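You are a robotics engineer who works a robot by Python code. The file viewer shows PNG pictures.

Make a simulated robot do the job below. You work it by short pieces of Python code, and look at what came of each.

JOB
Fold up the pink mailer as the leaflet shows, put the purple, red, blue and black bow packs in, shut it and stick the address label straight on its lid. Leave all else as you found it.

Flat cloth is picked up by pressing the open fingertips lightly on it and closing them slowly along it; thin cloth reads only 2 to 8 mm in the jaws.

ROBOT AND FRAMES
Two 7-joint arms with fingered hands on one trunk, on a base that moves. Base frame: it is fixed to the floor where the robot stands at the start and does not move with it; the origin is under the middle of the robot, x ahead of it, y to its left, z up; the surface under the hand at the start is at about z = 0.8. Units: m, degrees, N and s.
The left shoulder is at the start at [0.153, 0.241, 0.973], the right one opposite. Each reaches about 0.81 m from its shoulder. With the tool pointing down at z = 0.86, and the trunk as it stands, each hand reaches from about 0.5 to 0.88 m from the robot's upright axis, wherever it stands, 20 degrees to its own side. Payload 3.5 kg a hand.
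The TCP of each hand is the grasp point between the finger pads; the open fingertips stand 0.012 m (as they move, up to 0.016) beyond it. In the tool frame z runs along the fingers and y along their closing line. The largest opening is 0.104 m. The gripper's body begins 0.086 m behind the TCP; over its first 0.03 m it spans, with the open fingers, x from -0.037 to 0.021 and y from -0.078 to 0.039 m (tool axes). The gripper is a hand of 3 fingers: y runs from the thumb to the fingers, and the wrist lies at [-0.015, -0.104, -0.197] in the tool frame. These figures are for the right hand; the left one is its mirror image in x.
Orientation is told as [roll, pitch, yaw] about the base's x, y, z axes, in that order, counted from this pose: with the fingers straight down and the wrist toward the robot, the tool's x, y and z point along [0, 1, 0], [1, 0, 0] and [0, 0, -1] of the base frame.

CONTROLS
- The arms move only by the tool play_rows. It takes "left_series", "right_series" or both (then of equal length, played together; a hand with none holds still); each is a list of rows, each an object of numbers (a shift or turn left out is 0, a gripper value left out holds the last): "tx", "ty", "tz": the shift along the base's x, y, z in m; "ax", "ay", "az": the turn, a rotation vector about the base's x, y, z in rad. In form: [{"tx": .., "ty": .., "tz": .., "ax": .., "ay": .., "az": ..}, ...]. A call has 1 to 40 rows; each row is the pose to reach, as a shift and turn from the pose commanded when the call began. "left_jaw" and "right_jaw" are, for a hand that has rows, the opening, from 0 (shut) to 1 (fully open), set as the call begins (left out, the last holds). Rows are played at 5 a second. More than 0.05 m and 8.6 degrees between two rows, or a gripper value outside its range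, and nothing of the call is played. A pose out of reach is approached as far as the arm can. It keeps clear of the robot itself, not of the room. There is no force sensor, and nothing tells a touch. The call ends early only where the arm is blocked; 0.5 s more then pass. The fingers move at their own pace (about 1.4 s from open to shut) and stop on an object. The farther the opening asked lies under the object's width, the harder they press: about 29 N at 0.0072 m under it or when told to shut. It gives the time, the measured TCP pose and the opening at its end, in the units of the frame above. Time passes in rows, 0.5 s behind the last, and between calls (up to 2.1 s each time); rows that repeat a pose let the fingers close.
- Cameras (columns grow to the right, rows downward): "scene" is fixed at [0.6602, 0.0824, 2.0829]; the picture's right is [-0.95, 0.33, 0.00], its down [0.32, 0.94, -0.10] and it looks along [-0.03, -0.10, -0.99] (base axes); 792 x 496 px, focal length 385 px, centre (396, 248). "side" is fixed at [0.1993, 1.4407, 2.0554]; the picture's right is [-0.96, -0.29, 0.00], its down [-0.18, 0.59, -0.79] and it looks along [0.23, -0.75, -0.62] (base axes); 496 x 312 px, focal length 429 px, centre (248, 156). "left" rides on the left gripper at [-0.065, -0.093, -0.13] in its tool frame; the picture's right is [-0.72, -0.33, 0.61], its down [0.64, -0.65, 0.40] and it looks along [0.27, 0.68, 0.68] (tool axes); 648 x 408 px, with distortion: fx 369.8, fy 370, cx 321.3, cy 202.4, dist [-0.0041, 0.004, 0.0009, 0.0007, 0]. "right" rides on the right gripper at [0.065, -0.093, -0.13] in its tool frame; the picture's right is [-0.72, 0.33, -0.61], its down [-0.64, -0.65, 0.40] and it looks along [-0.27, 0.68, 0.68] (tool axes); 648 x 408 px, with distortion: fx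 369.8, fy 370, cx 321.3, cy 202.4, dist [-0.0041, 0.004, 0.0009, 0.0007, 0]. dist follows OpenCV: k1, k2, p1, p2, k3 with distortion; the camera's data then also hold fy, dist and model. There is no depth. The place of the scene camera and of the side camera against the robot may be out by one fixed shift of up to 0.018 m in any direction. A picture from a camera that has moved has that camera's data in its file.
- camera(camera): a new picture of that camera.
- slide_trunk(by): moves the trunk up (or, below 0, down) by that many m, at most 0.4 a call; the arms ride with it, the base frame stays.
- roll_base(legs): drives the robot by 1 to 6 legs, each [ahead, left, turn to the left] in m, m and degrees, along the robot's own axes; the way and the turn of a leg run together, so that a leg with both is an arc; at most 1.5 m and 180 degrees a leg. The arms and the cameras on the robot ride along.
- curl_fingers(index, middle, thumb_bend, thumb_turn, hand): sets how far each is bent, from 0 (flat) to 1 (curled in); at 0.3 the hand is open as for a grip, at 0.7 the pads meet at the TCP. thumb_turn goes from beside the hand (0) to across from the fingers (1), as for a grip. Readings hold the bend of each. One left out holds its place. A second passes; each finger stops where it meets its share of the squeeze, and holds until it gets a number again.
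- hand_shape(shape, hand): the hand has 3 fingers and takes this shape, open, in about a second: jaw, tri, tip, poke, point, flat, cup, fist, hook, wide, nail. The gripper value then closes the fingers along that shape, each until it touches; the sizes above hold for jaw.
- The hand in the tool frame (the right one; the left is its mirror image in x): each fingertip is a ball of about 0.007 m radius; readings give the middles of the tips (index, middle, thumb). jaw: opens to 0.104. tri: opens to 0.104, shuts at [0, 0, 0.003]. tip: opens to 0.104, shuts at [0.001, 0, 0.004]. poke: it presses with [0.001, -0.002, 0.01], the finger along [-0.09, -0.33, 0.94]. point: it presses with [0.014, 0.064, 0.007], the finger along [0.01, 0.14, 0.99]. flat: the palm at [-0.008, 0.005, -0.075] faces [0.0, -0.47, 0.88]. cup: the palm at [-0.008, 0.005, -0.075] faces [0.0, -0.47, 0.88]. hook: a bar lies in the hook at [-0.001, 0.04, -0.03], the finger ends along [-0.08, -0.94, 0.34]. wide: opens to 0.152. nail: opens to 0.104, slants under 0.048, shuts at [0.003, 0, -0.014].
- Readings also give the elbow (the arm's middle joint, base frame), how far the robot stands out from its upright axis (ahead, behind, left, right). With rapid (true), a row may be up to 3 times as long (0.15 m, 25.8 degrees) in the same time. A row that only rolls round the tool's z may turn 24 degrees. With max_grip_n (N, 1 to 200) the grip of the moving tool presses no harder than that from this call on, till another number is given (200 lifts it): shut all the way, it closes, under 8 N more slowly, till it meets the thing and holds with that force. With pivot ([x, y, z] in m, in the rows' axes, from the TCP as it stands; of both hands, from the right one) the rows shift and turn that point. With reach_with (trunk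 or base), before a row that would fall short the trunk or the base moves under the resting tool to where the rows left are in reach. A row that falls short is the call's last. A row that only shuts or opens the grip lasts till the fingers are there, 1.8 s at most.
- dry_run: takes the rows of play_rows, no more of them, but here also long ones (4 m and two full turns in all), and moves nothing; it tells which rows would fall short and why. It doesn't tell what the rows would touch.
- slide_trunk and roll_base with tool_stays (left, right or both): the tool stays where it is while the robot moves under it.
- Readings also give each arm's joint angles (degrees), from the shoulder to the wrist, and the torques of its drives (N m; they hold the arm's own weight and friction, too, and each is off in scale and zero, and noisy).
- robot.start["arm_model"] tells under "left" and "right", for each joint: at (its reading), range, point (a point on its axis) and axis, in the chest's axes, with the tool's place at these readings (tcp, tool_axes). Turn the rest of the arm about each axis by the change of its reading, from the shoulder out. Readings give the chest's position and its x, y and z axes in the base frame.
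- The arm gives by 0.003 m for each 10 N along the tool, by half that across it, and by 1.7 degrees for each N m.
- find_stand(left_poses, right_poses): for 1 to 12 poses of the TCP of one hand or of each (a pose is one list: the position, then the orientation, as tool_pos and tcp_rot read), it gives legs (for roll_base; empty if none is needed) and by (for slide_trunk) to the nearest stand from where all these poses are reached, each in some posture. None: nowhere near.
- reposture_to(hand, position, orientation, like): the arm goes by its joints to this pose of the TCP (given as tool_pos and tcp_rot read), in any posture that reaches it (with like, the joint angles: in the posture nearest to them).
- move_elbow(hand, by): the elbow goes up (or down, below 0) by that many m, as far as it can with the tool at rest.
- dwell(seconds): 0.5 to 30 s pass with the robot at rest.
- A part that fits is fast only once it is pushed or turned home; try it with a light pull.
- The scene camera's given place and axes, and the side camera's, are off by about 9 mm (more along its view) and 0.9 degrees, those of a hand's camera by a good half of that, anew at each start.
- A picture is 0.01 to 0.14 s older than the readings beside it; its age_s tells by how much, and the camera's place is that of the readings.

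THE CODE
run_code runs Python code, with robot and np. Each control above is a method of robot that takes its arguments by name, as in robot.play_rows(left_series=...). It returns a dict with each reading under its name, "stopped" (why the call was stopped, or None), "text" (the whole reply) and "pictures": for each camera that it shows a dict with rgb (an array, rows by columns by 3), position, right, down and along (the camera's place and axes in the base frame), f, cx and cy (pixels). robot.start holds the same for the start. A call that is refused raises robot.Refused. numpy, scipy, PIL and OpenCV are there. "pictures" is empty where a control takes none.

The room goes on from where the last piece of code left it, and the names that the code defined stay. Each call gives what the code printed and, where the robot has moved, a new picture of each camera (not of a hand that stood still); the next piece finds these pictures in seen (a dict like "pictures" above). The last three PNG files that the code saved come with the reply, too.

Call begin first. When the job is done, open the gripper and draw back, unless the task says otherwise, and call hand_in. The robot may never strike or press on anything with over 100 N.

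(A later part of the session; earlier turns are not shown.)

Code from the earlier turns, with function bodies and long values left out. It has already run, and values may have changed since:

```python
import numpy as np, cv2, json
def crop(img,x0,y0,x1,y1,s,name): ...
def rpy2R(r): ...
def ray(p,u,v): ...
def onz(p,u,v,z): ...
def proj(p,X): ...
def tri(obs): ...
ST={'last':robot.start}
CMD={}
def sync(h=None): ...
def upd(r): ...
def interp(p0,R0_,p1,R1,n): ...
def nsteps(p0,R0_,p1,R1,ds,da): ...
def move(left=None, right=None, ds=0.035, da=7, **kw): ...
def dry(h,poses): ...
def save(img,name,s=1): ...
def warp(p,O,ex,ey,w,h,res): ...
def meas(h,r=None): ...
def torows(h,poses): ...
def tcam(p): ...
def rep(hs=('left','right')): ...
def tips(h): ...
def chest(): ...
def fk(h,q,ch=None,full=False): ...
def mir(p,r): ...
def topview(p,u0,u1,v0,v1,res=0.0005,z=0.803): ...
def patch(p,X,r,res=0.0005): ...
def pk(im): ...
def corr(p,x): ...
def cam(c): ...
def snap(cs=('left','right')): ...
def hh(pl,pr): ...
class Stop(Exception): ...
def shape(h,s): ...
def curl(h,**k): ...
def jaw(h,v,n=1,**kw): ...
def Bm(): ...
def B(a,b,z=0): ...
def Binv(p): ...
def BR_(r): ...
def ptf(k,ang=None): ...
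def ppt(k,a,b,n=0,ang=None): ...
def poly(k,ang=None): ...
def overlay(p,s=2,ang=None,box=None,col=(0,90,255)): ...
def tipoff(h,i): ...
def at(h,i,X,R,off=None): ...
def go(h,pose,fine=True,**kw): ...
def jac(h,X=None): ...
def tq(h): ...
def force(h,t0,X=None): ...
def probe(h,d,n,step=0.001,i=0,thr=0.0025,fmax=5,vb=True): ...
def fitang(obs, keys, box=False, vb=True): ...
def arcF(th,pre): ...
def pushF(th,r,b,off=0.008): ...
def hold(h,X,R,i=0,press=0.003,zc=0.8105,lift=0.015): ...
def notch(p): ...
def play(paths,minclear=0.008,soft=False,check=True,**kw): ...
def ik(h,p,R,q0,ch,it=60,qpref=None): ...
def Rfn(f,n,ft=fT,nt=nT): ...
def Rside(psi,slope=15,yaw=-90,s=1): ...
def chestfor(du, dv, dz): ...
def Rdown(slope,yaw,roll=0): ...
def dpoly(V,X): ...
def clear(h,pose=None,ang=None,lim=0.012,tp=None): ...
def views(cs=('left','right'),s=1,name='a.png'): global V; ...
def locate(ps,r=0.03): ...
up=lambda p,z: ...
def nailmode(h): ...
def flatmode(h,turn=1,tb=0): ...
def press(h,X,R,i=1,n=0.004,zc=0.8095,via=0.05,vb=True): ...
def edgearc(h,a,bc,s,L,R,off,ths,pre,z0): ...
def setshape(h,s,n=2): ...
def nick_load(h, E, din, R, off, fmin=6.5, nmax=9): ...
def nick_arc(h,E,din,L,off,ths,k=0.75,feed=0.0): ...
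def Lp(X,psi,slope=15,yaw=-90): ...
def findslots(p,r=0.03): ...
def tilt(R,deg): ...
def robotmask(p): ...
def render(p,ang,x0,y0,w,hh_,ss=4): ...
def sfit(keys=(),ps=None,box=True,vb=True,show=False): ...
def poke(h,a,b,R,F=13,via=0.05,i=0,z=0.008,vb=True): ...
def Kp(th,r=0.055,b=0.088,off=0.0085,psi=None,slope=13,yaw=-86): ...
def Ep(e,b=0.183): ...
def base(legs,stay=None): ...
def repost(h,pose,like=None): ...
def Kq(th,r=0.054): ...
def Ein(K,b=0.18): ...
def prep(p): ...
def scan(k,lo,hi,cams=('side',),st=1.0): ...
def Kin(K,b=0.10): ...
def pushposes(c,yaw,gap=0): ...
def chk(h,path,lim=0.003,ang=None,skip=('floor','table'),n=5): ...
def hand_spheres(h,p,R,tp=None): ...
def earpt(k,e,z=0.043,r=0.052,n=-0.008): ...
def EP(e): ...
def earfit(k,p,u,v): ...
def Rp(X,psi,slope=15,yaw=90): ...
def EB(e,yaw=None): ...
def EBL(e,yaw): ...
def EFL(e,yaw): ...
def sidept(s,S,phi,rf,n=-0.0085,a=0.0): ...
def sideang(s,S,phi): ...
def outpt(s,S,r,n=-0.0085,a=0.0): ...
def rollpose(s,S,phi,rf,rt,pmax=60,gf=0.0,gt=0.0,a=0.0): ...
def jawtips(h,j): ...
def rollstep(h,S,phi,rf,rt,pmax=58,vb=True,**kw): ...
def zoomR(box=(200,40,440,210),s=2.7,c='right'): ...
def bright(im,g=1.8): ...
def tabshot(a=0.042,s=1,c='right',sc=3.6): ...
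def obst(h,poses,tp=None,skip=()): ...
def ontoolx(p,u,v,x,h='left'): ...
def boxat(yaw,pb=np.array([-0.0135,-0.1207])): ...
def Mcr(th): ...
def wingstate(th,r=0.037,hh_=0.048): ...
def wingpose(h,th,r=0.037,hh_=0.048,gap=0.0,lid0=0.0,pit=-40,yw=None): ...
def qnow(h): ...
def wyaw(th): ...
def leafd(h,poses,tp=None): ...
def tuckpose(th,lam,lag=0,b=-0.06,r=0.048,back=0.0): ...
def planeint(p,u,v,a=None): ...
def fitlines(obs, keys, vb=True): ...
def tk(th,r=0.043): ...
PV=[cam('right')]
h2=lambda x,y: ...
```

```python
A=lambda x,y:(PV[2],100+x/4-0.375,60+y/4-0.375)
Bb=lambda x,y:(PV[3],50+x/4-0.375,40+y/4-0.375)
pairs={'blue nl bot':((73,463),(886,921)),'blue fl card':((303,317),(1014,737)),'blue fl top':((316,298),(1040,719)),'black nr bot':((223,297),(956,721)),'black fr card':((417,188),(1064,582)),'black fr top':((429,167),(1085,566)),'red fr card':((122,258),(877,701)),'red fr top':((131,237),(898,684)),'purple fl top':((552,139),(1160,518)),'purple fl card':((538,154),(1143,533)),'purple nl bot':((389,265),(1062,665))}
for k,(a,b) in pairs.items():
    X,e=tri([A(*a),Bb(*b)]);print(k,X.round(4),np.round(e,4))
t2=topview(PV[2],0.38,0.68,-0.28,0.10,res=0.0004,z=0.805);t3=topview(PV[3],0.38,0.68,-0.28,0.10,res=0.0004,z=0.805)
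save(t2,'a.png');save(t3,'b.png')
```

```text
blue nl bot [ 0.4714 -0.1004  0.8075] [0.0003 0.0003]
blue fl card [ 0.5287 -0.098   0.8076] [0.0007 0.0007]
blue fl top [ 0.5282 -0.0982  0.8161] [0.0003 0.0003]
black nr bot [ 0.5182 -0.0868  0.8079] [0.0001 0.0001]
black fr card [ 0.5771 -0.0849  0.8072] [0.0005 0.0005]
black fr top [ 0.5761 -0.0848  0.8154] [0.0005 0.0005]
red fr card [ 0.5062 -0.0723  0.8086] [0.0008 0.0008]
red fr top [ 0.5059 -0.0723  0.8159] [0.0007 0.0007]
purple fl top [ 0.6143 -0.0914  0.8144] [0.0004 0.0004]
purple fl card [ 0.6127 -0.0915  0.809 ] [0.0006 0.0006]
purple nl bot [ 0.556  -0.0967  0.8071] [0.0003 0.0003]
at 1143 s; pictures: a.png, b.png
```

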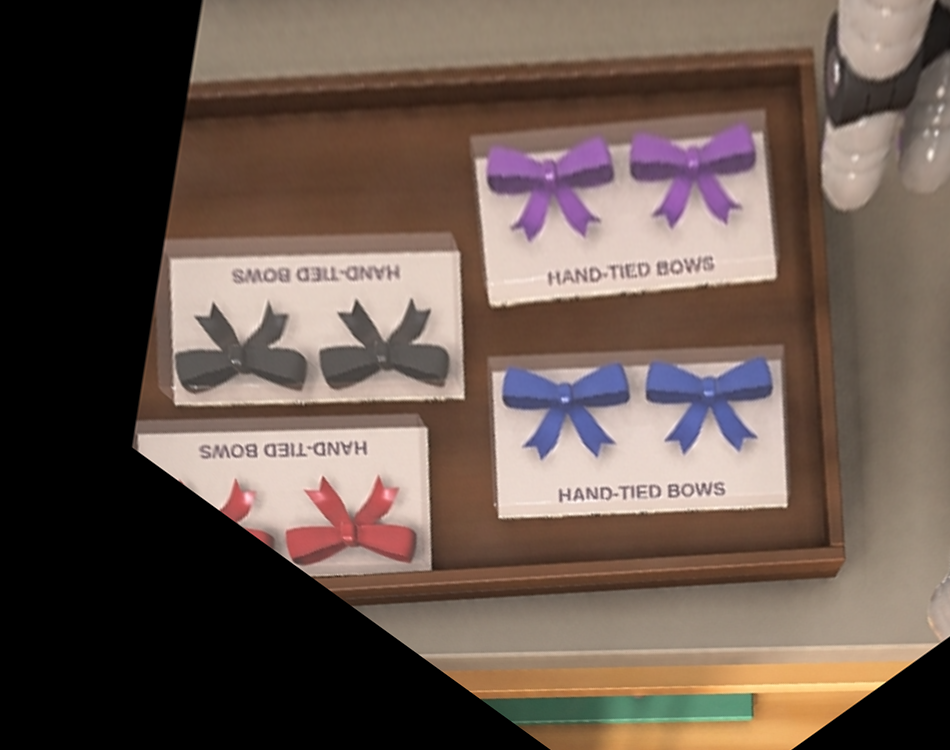

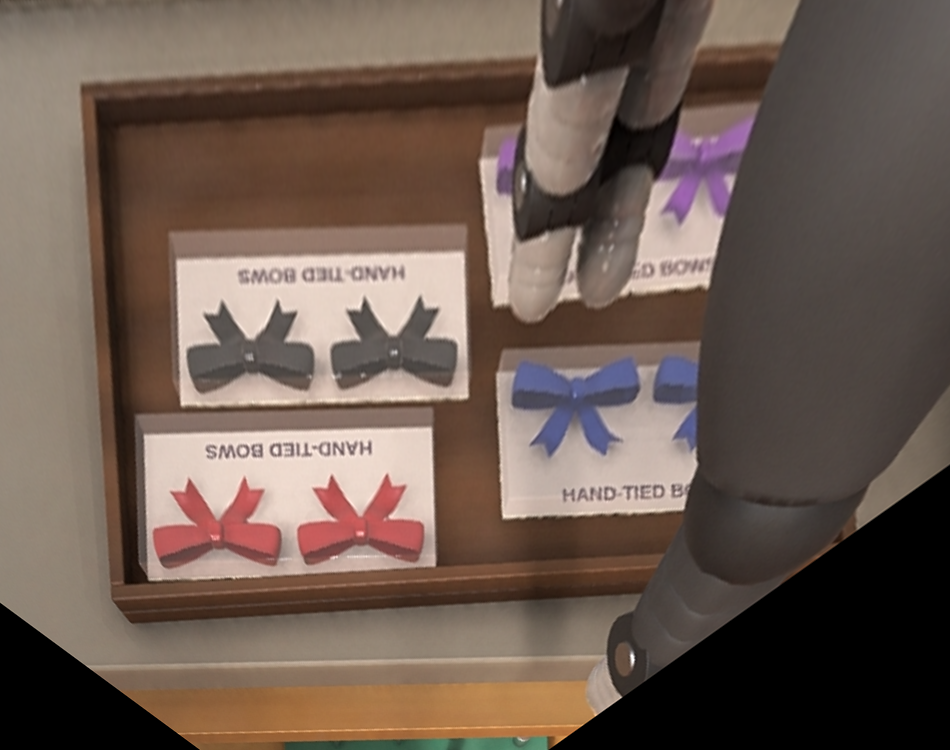

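```python
for j in (0.5,0.56,0.66,0.7): print(j,np.round(jawtips('right',j),4))
PK={'purple':(np.array([0.5906,-0.1507]),5.7)}
c,yw=PK['purple']
pose=(np.r_[c,0.85],rpy2R([0,0,yw]))
print(dry('right',[up(pose,0.06),pose,up(pose,-0.03)]).split('\n')[0],leafd('right',[pose]))
go('right',[up(pose,0.06),pose],right_jaw=0.67)
rep();print(tips('right'),ST['last']['right_fingertips'])
p=cam('right');save(p['rgb'],'a.png',2)
```

```text
0.5 [[ 0.006   0.0338  0.0037]
 [-0.011   0.0338  0.004 ]
 [ 0.     -0.0338  0.003 ]]
0.56 [[ 0.006   0.0369  0.0037]
 [-0.011   0.0369  0.004 ]
 [ 0.     -0.0369  0.003 ]]
0.66 [[ 0.006   0.0421  0.0037]
 [-0.011   0.0421  0.004 ]
 [ 0.     -0.0421  0.003 ]]
0.7 [[ 0.006   0.0441  0.0037]
 [-0.011   0.0441  0.004 ]
 [ 0.     -0.0441  0.003 ]]
every row is in reach 0.07
left pos [0.3815 0.3961 1.0507] rpy [  0.2 -15.1 -31.2] gap 0.0001 err [ 0.0001  0.     -0.0004] aerr [0. 0. 0.] 
   q [51.5, 79.2, -29.6, 132.0, 75.9, -56.0, 20.9] elb [0.0611 0.67   1.1413] bend [0.71, 0.93, 1.0, 1.0]
right pos [ 0.5907 -0.1516  0.8499] rpy [-0.1 -0.2  5.8] gap 0.0708 err [ 0.0001 -0.0009 -0.0001] aerr [-0.1 -0.2  0.1] 
   q [93.7, 38.4, -107.2, 66.3, 72.5, -36.6, 35.5] elb [ 0.2437 -0.2699  1.1407] bend [0.43, 0.43, 0.42, 0.99]
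[[ 0.6313 -0.1416  0.8459]
 [ 0.634  -0.1588  0.846 ]
 [ 0.5481 -0.1551  0.8469]] [[0.0059, 0.0414, 0.0041], [-0.0115, 0.0424, 0.0041], [0.0008, -0.0427, 0.0028]]
at 1145 s; pictures: scene, right, side, a.png
```

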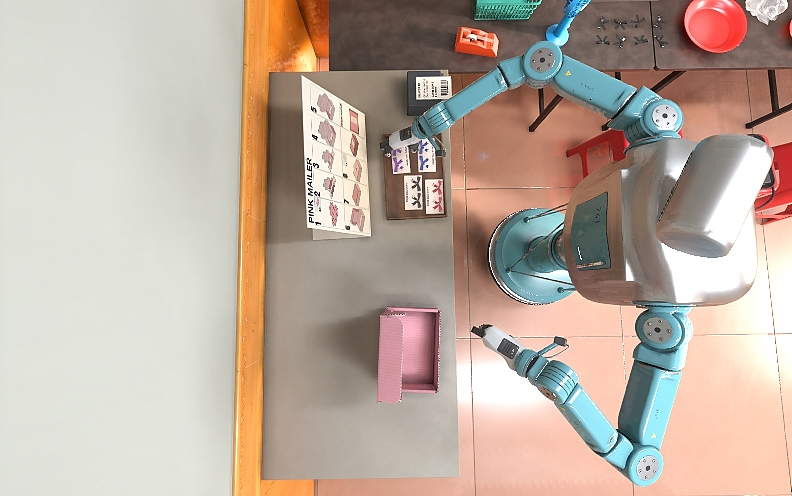

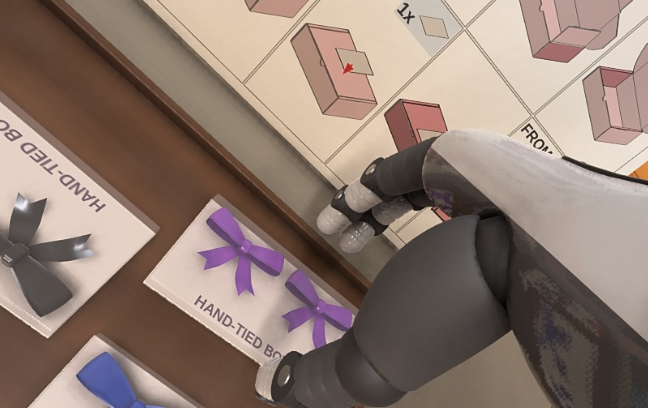

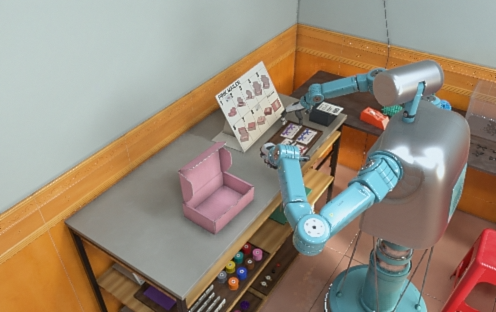

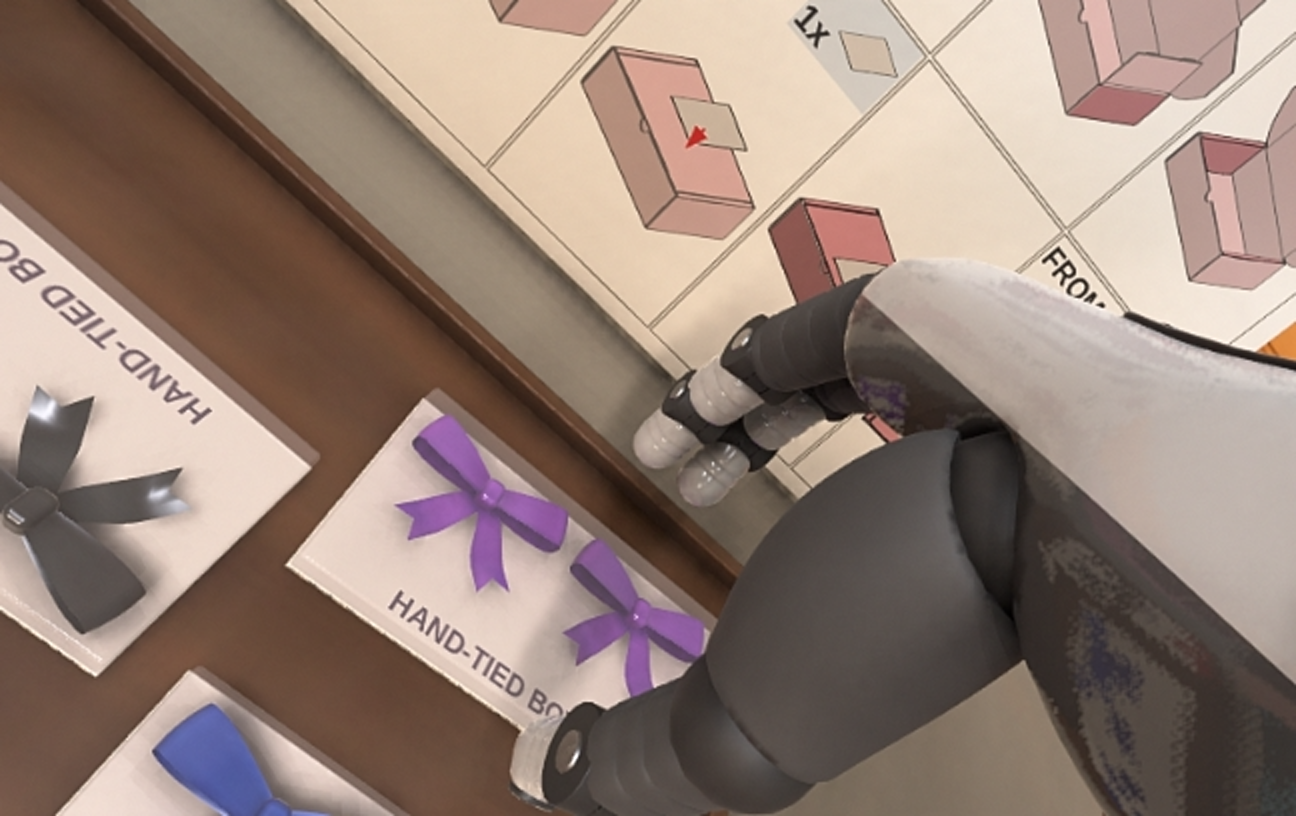

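```python
import cv2
def plan(p,u0,u1,v0,v1,z,res=0.0003,pts=(),name='a.png',r=0.007):
    t=np.ascontiguousarray(topview(p,u0,u1,v0,v1,res=res,z=z))
    for u in np.arange(np.ceil(u0*50)/50,u1,0.02):
        y=int((u1-u)/res);cv2.line(t,(0,y),(12,y),(0,255,0),1);cv2.putText(t,'%.2f'%u,(14,y+4),0,0.4,(0,255,0),1)
    for v in np.arange(np.ceil(v0*50)/50,v1,0.02):
        x=int((v1-v)/res);cv2.line(t,(x,0),(x,12),(0,255,0),1);cv2.putText(t,'%.2f'%v,(x-15,24),0,0.4,(0,255,0),1)
    for X in pts: cv2.circle(t,(int((v1-X[1])/res),int((u1-X[0])/res)),int(r/res),(0,255,255),1)
    if name: save(t,name)
    return t
plan(p,0.50,0.68,-0.25,-0.03,0.807,pts=tips('right'));
print(tri([(p,438/2-.25,388/2-.25),A(552,139)]),tri([(p,286/2-.25,566/2-.25),A(389,265)]),tri([(p,321/2-.25,456/2-.25),A(429,167)]))
```

```text
(array([ 0.6136, -0.0919,  0.816 ]), [0.00042924291322779886, 0.0004292429132278314]) (array([ 0.5573, -0.0967,  0.8063]), [0.0004478329953500236, 0.0004478329953499868]) (array([ 0.5777, -0.0846,  0.8149]), [0.00042597340548363355, 0.0004259734054837302])
at 1145 s; pictures: a.png
```

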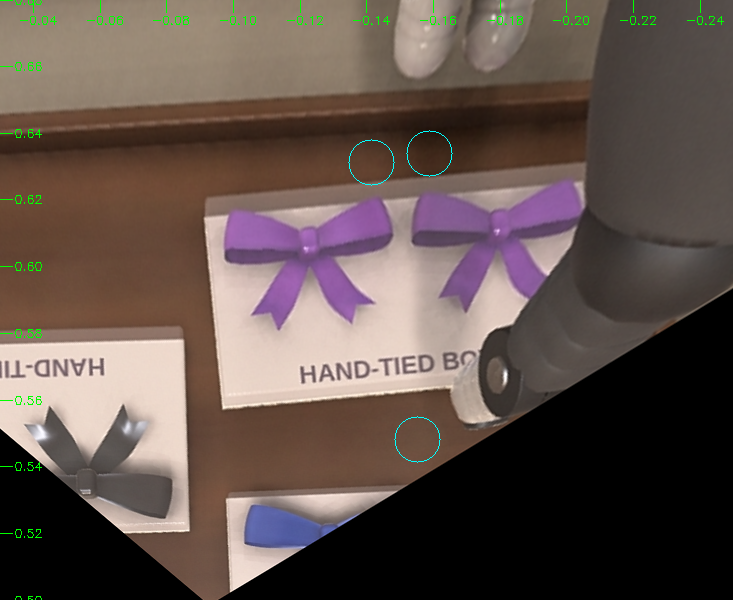

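```python
pose=(np.array([0.589,-0.1507,0.823]),rpy2R([0,-0.7,5.7]))
go('right',pose);sync('right')
probe('right',[0,0,-1],10,step=0.001,thr=0.0012,fmax=3)
print(tips('right'))
p=cam('right');save(p['rgb'],'a.png',2)
```

```text
0 tip [ 0.6292 -0.1408  0.8171] lag -0.0014 F [ 0.8  0.5 -1.3]
1 tip [ 0.6293 -0.1407  0.8172] lag -0.0003 F [ 2.1  0.8 -2.6]
2 tip [ 0.6301 -0.1391  0.8158] lag -0.0007 F [ 0.4  0.5 -1. ]
3 tip [ 0.6302 -0.139   0.8155] lag -0.0000 F [ 2.4  0.3 -0.9]
4 tip [ 0.6301 -0.1388  0.8159] lag 0.0014 F [-1.1 -0.2  2.8]
[[ 0.6301 -0.1388  0.8159]
 [ 0.6328 -0.156   0.8159]
 [ 0.5469 -0.1519  0.8162]]
at 1149 s; pictures: scene, right, side, a.png
```

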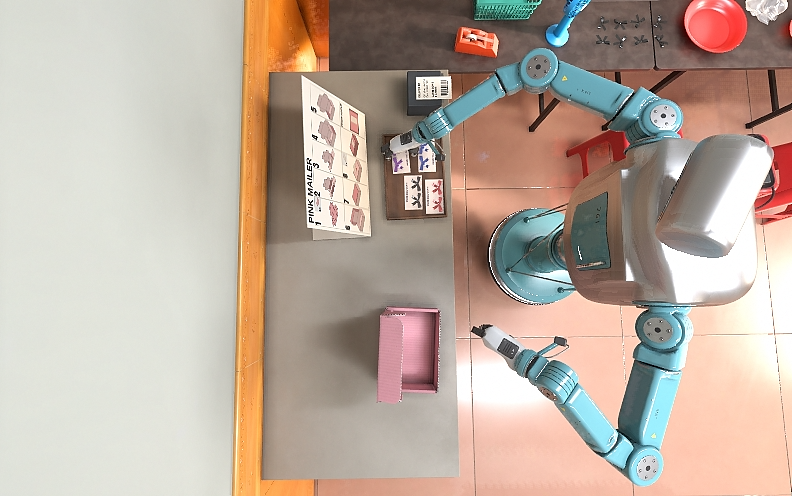

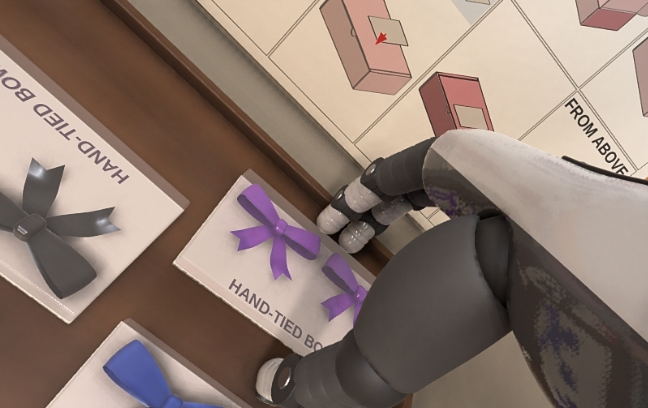

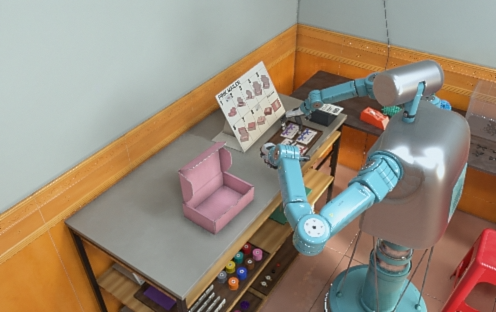

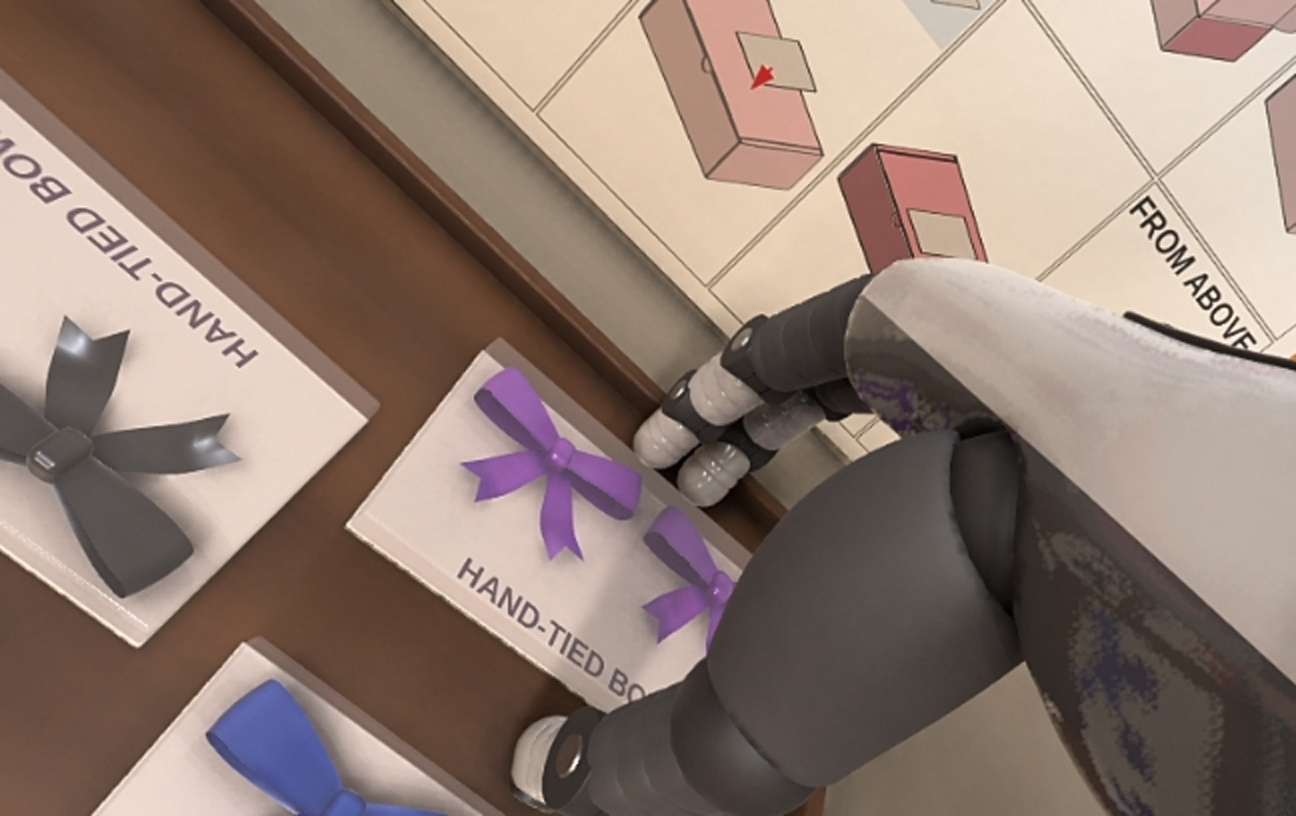

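```python
probe('right',[0,0,-1],3,step=0.001,thr=0.003,fmax=6)
print(tips('right'),ST['last']['right_bend']);rep()
```

```text
0 tip [ 0.6302 -0.1389  0.8162] lag 0.0013 F [ 2.2  0.  -1.1]
1 tip [ 0.6306 -0.1388  0.8161] lag 0.0022 F [-0.  -0.2  2.5]
2 tip [ 0.631  -0.1385  0.8157] lag 0.0027 F [-1.6 -0.6  5. ]
[[ 0.631  -0.1385  0.8157]
 [ 0.6337 -0.1557  0.8156]
 [ 0.5478 -0.1518  0.8161]] [0.43, 0.43, 0.42, 0.99]
left pos [0.3811 0.3962 1.0509] rpy [  0.2 -15.1 -31.2] gap 0.0001 err [-0.0003  0.0001 -0.0002] aerr [0. 0. 0.] 
   q [51.5, 79.2, -29.6, 132.0, 75.9, -55.9, 20.9] elb [0.0611 0.67   1.1413] bend [0.71, 0.93, 1.0, 1.0]
right pos [ 0.5903 -0.1484  0.8193] rpy [ 0.2 -0.6  5.6] gap 0.0709 err [0.0013 0.0025 0.0043] aerr [-0.1  0.2  0.4] 
   q [89.6, 36.7, -106.8, 63.2, 70.3, -33.3, 36.8] elb [ 0.2435 -0.2637  1.1229] bend [0.43, 0.43, 0.42, 0.99]
at 1150 s; pictures: scene, side
```

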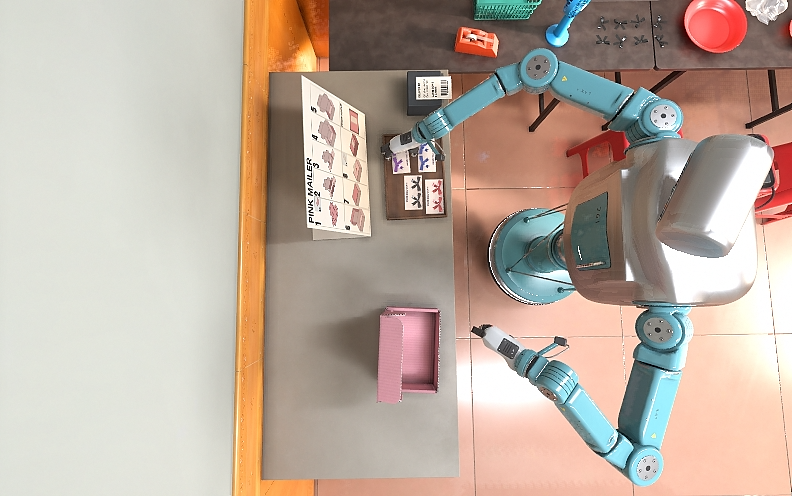

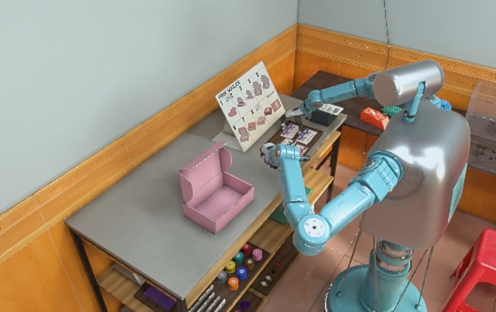

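```python
move(right=(CMD['right'][0]+[0,0,0.003],None))
jaw('right',0.0,n=10,max_grip_n=7)
rep();print(tips('right'))
move(right=(CMD['right'][0]+[0,0,0.03],None),ds=0.006)
rep();print(tips('right'))
p=cam('right');save(p['rgb'],'a.png',2)
```

```text
left pos [0.3812 0.3961 1.0509] rpy [  0.2 -15.1 -31.2] gap 0.0001 err [-0.0002  0.     -0.0002] aerr [0. 0. 0.] 
   q [51.5, 79.2, -29.6, 132.0, 75.9, -55.9, 20.9] elb [0.0611 0.67   1.1413] bend [0.71, 0.93, 1.0, 1.0]
right pos [ 0.5898 -0.1483  0.8196] rpy [ 0.1 -0.6  5.6] gap 0.0529 err [0.0007 0.0027 0.0016] aerr [-0.2  0.2  0.4] 
   q [89.6, 36.9, -106.8, 63.5, 70.0, -33.5, 37.0] elb [ 0.2433 -0.2654  1.1233] bend [0.52, 0.52, 0.48, 1.0]
[[ 0.6188 -0.1394  0.8161]
 [ 0.621  -0.1561  0.8176]
 [ 0.5521 -0.1519  0.8164]]
left pos [0.3815 0.396  1.0508] rpy [  0.2 -15.1 -31.2] gap 0.0001 err [ 0.0001 -0.0001 -0.0003] aerr [0. 0. 0.] 
   q [51.5, 79.2, -29.6, 132.0, 76.0, -55.9, 20.9] elb [0.0611 0.67   1.1413] bend [0.71, 0.93, 1.0, 1.0]
right pos [ 0.5903 -0.1496  0.8489] rpy [ 0.1 -0.8  5.5] gap 0.0529 err [0.0012 0.0014 0.0009] aerr [-0.2 -0.   0.3] 
   q [92.5, 38.9, -105.6, 67.2, 70.0, -36.8, 37.1] elb [ 0.2416 -0.2753  1.1378] bend [0.52, 0.52, 0.47, 1.0]
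[[ 0.6193 -0.1408  0.8455]
 [ 0.6226 -0.1569  0.8453]
 [ 0.5526 -0.1531  0.8456]]
at 1154 s; pictures: scene, right, side, a.png
```

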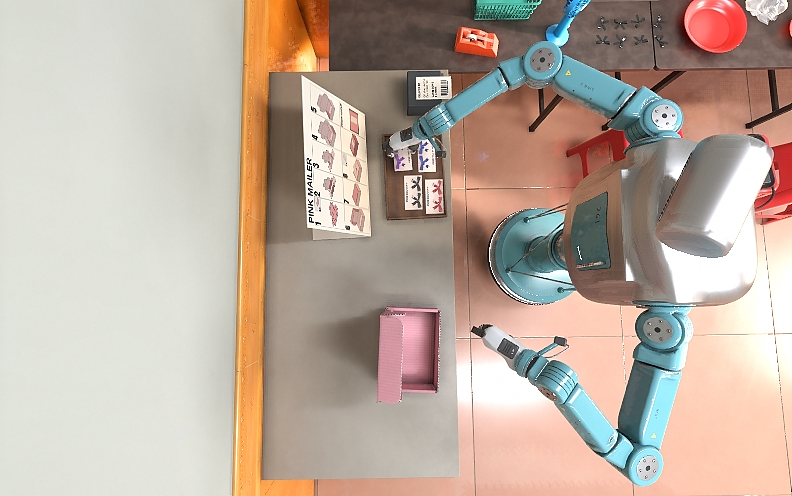

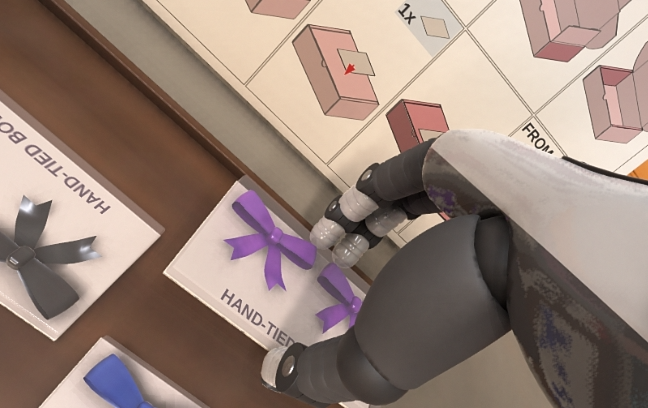

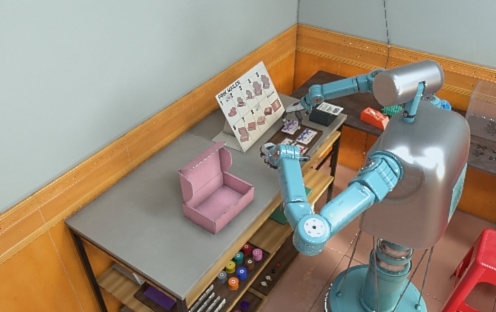

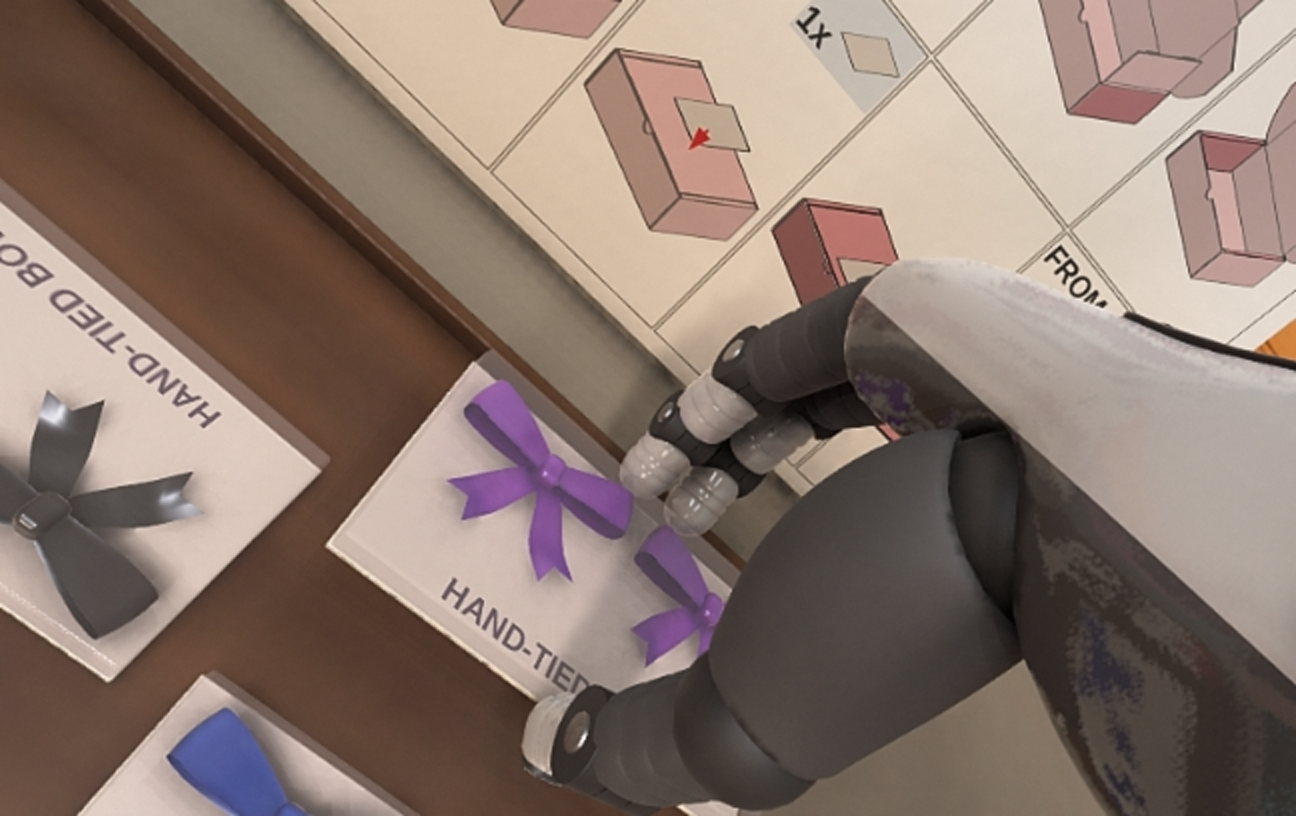

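```python
p0=cam('right');upd(robot.dwell(seconds=3));p1=cam('right')
g0=cv2.cvtColor(p0['rgb'],cv2.COLOR_RGB2GRAY).astype(np.float32)[180:330,170:300];g1=cv2.cvtColor(p1['rgb'],cv2.COLOR_RGB2GRAY).astype(np.float32)[180:330,170:300]
print(cv2.phaseCorrelate(g0,g1),ST['last']['right_gap'] if 'right_gap' in ST['last'] else list(ST['last'].keys()))
```

```text
((0.4866766662998572, 0.01412975232710778), 0.9945615277702425) ['stopped', 'text', 'time', 'left_tool_pos', 'left_tcp_rot', 'left_finger_gap', 'left_shape', 'left_bend', 'left_fingertips', 'left_joint angles', 'left_joint torques', 'left_elbow', 'right_tool_pos', 'right_tcp_rot', 'right_finger_gap', 'right_shape', 'right_bend', 'right_fingertips', 'right_joint angles', 'right_joint torques', 'right_elbow', 'trunk travel left (down, up)', 'robot x, y, heading', 'stands out', 'chest position', 'chest axes', 'pictures']
at 1157 s; pictures: scene, side
```

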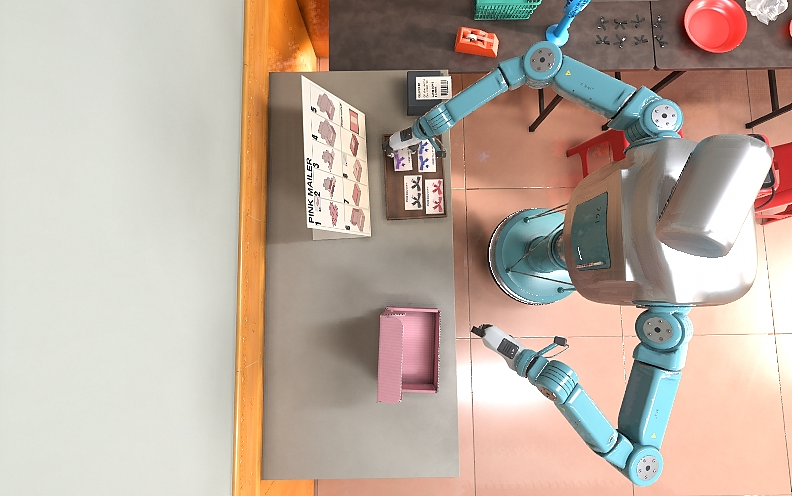

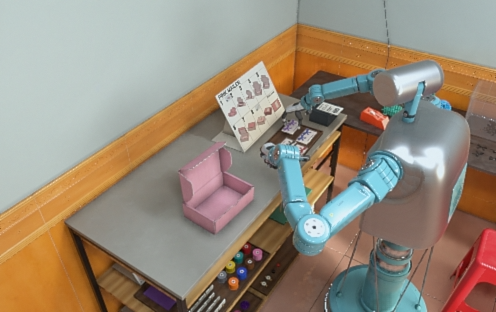

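```python
move(right=[(np.array([0.57,-0.15,0.855]),None),(np.array([0.52,-0.17,0.855]),rpy2R([0,-0.7,0]))],ds=0.02)
base([[0,0.42,0]])
print(ST['last']['right_finger_gap']);rep()
views()
```

```text
base [-0.0768  0.5637] -0.4 []
0.0519
left pos [0.3856 0.8194 1.0504] rpy [  0.3 -15.  -31.6] gap 0.0001 err [0. 0. 0.] aerr [0. 0. 0.] 
   q [51.2, 79.2, -29.7, 131.9, 75.7, -55.7, 20.9] elb [0.0693 1.0963 1.1391] bend [0.71, 0.93, 1.0, 1.0]
right pos [0.5249 0.2568 0.8534] rpy [-0.3 -0.7 -0.1] gap 0.0519 err [0. 0. 0.] aerr [0. 0. 0.] 
   q [94.3, 51.8, -107.2, 90.6, 52.8, -43.9, 58.6] elb [0.1983 0.1014 1.1499] bend [0.52, 0.52, 0.48, 1.0]
at 1162 s; pictures: scene, right, left, side, a.png
```

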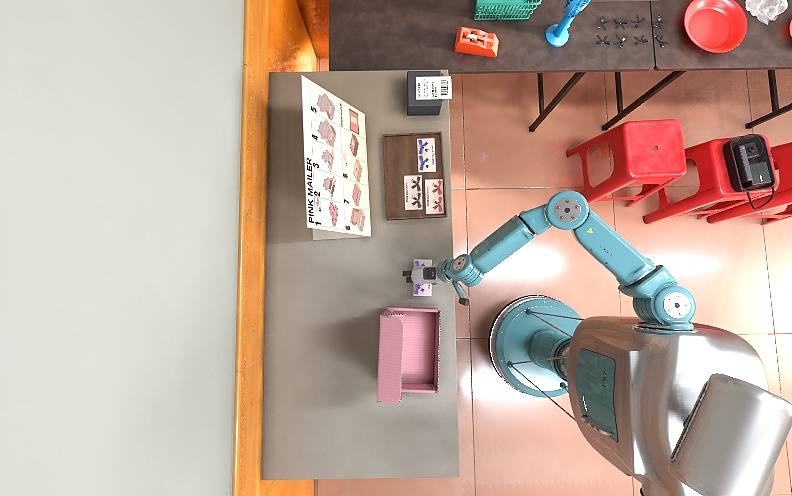

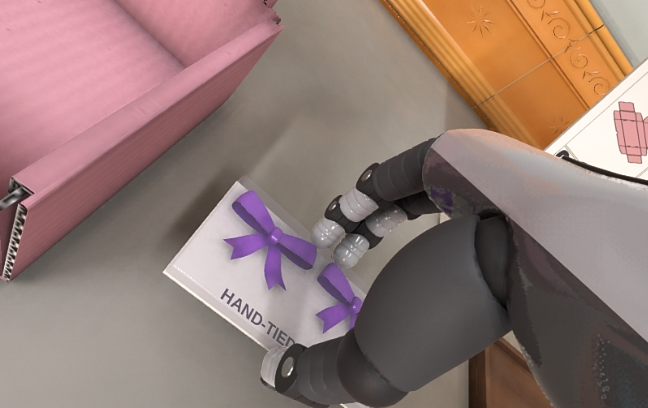

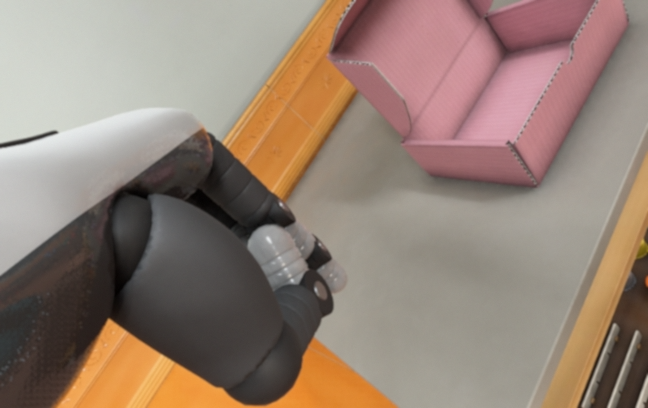

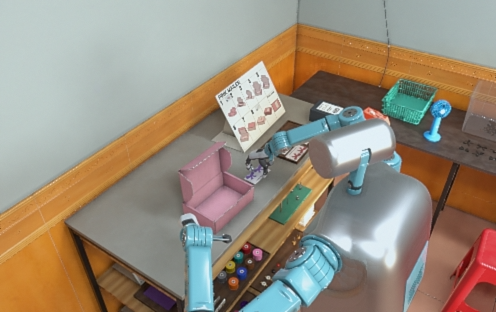

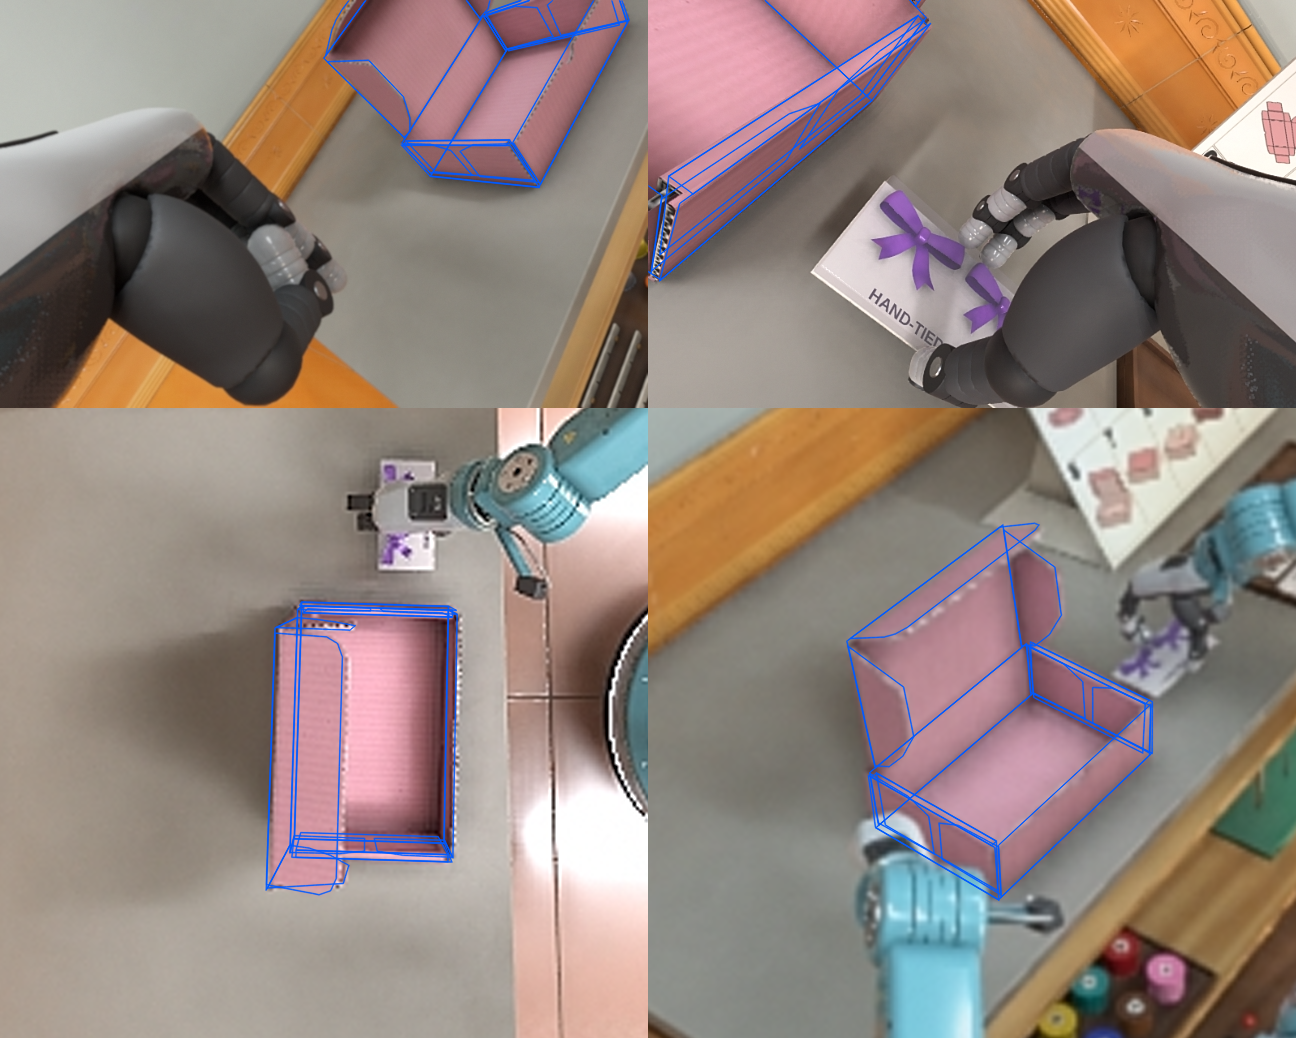

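```python
Rb=BR_([0,-0.7,0])
def inpath(z): return [(B(-0.05,-0.215,0.11),Rb),(B(-0.05,0,0.11),Rb),(B(0.0,0,0.10),Rb),(B(0.0,0,z),Rb)]
print(chk('right',inpath(0.016),lim=0.02))
print(B(0,0,0),clear('right',(B(0,0,0.016),Rb),lim=0.02,tp=jawtips('right',0.67)))
```

```text
right contacts {(3, 'F-thb'): 17.0} | every row is in reach
True
[0.5548 0.4747 0.8015] ['floor-thb25 4', 'F-thb21 16', 'table-thb25 7']
at 1162 s; pictures: scene, side
```

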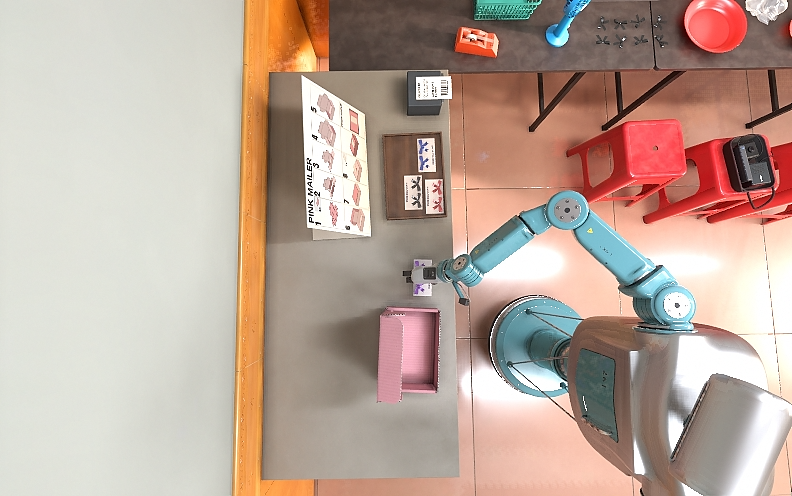

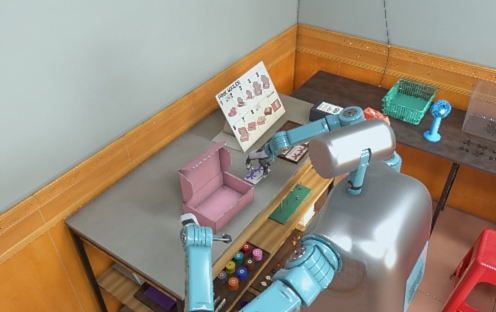

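```python
move(right=[up(CMD['right'],0.06)]+inpath(0.03),ds=0.02)
go('right',(B(0.002,0.002,0.018),Rb),ds=0.006)
probe('right',[0,0,-1],6,step=0.001,thr=0.0015,fmax=3)
print(ST['last']['right_finger_gap']);rep()
p=cam('right');save(p['rgb'],'a.png',2)
```

```text
0 tip [0.5862 0.4819 0.816 ] lag 0.0004 F [-1.4 -0.4  1.5]
1 tip [0.5862 0.4819 0.816 ] lag 0.0014 F [-0.2  0.   0.5]
2 tip [0.5869 0.4832 0.8142] lag 0.0006 F [-0.8 -0.1  1. ]
3 tip [0.5867 0.4829 0.8142] lag 0.0016 F [-1.3 -0.4  1.4]
0.0519
left pos [0.3867 0.8202 1.0506] rpy [  0.2 -15.1 -31.5] gap 0.0001 err [0.0011 0.0008 0.0002] aerr [-0.1 -0.   0.1] 
   q [51.1, 79.1, -29.9, 131.9, 75.6, -55.6, 20.9] elb [0.0645 1.0998 1.1375] bend [0.71, 0.93, 1.0, 1.0]
right pos [0.5569 0.4775 0.8176] rpy [ 0.  -0.8 -1.1] gap 0.0519 err [0.     0.0008 0.0021] aerr [-0.  -0.1  0.1] 
   q [87.4, 16.3, -104.7, 71.5, 45.4, -54.7, 77.2] elb [0.2831 0.2624 1.1116] bend [0.52, 0.52, 0.48, 1.0]
at 1169 s; pictures: scene, right, side, a.png
```

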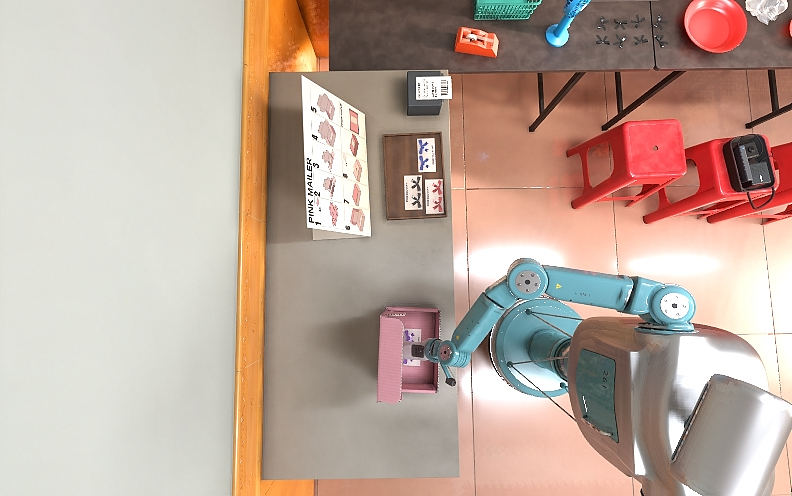

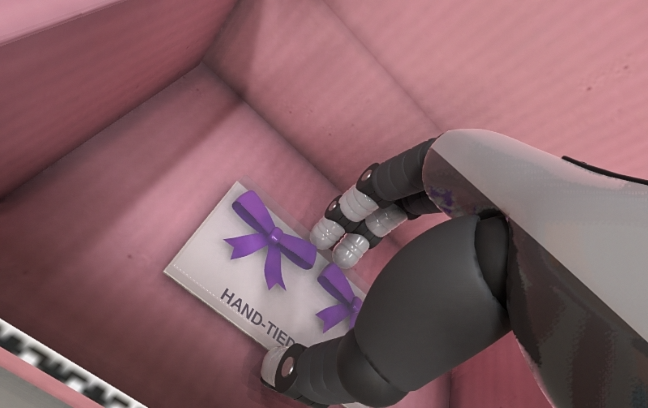

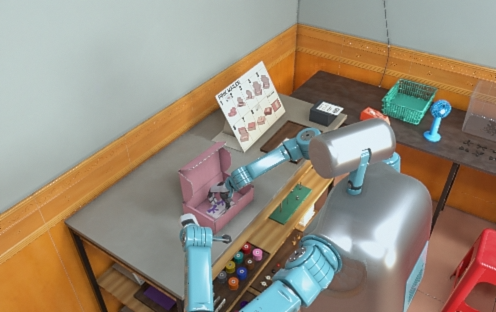

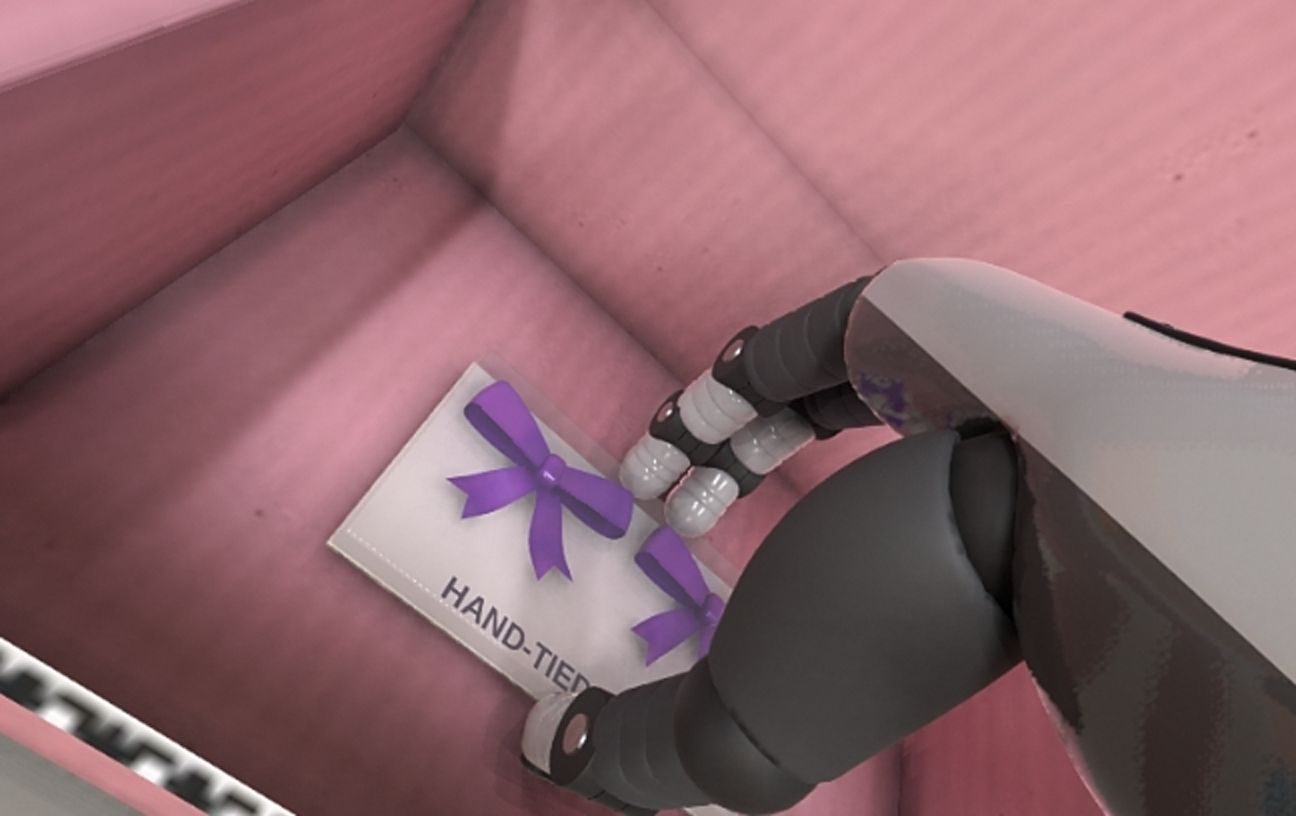

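```python
move(right=up(CMD['right'],-0.001))
jaw('right',0.68,n=6)
print(ST['last']['right_finger_gap'])
move(right=(B(0,0,0.10),Rb),ds=0.015)
p=cam('right');print(ST['last']['right_finger_gap'])
move(right=[(B(-0.06,0,0.11),Rb),(B(-0.06,-0.215,0.11),Rb)])
views()
```

```text
0.0708
0.0708
at 1177 s; pictures: scene, right, side, a.png
```

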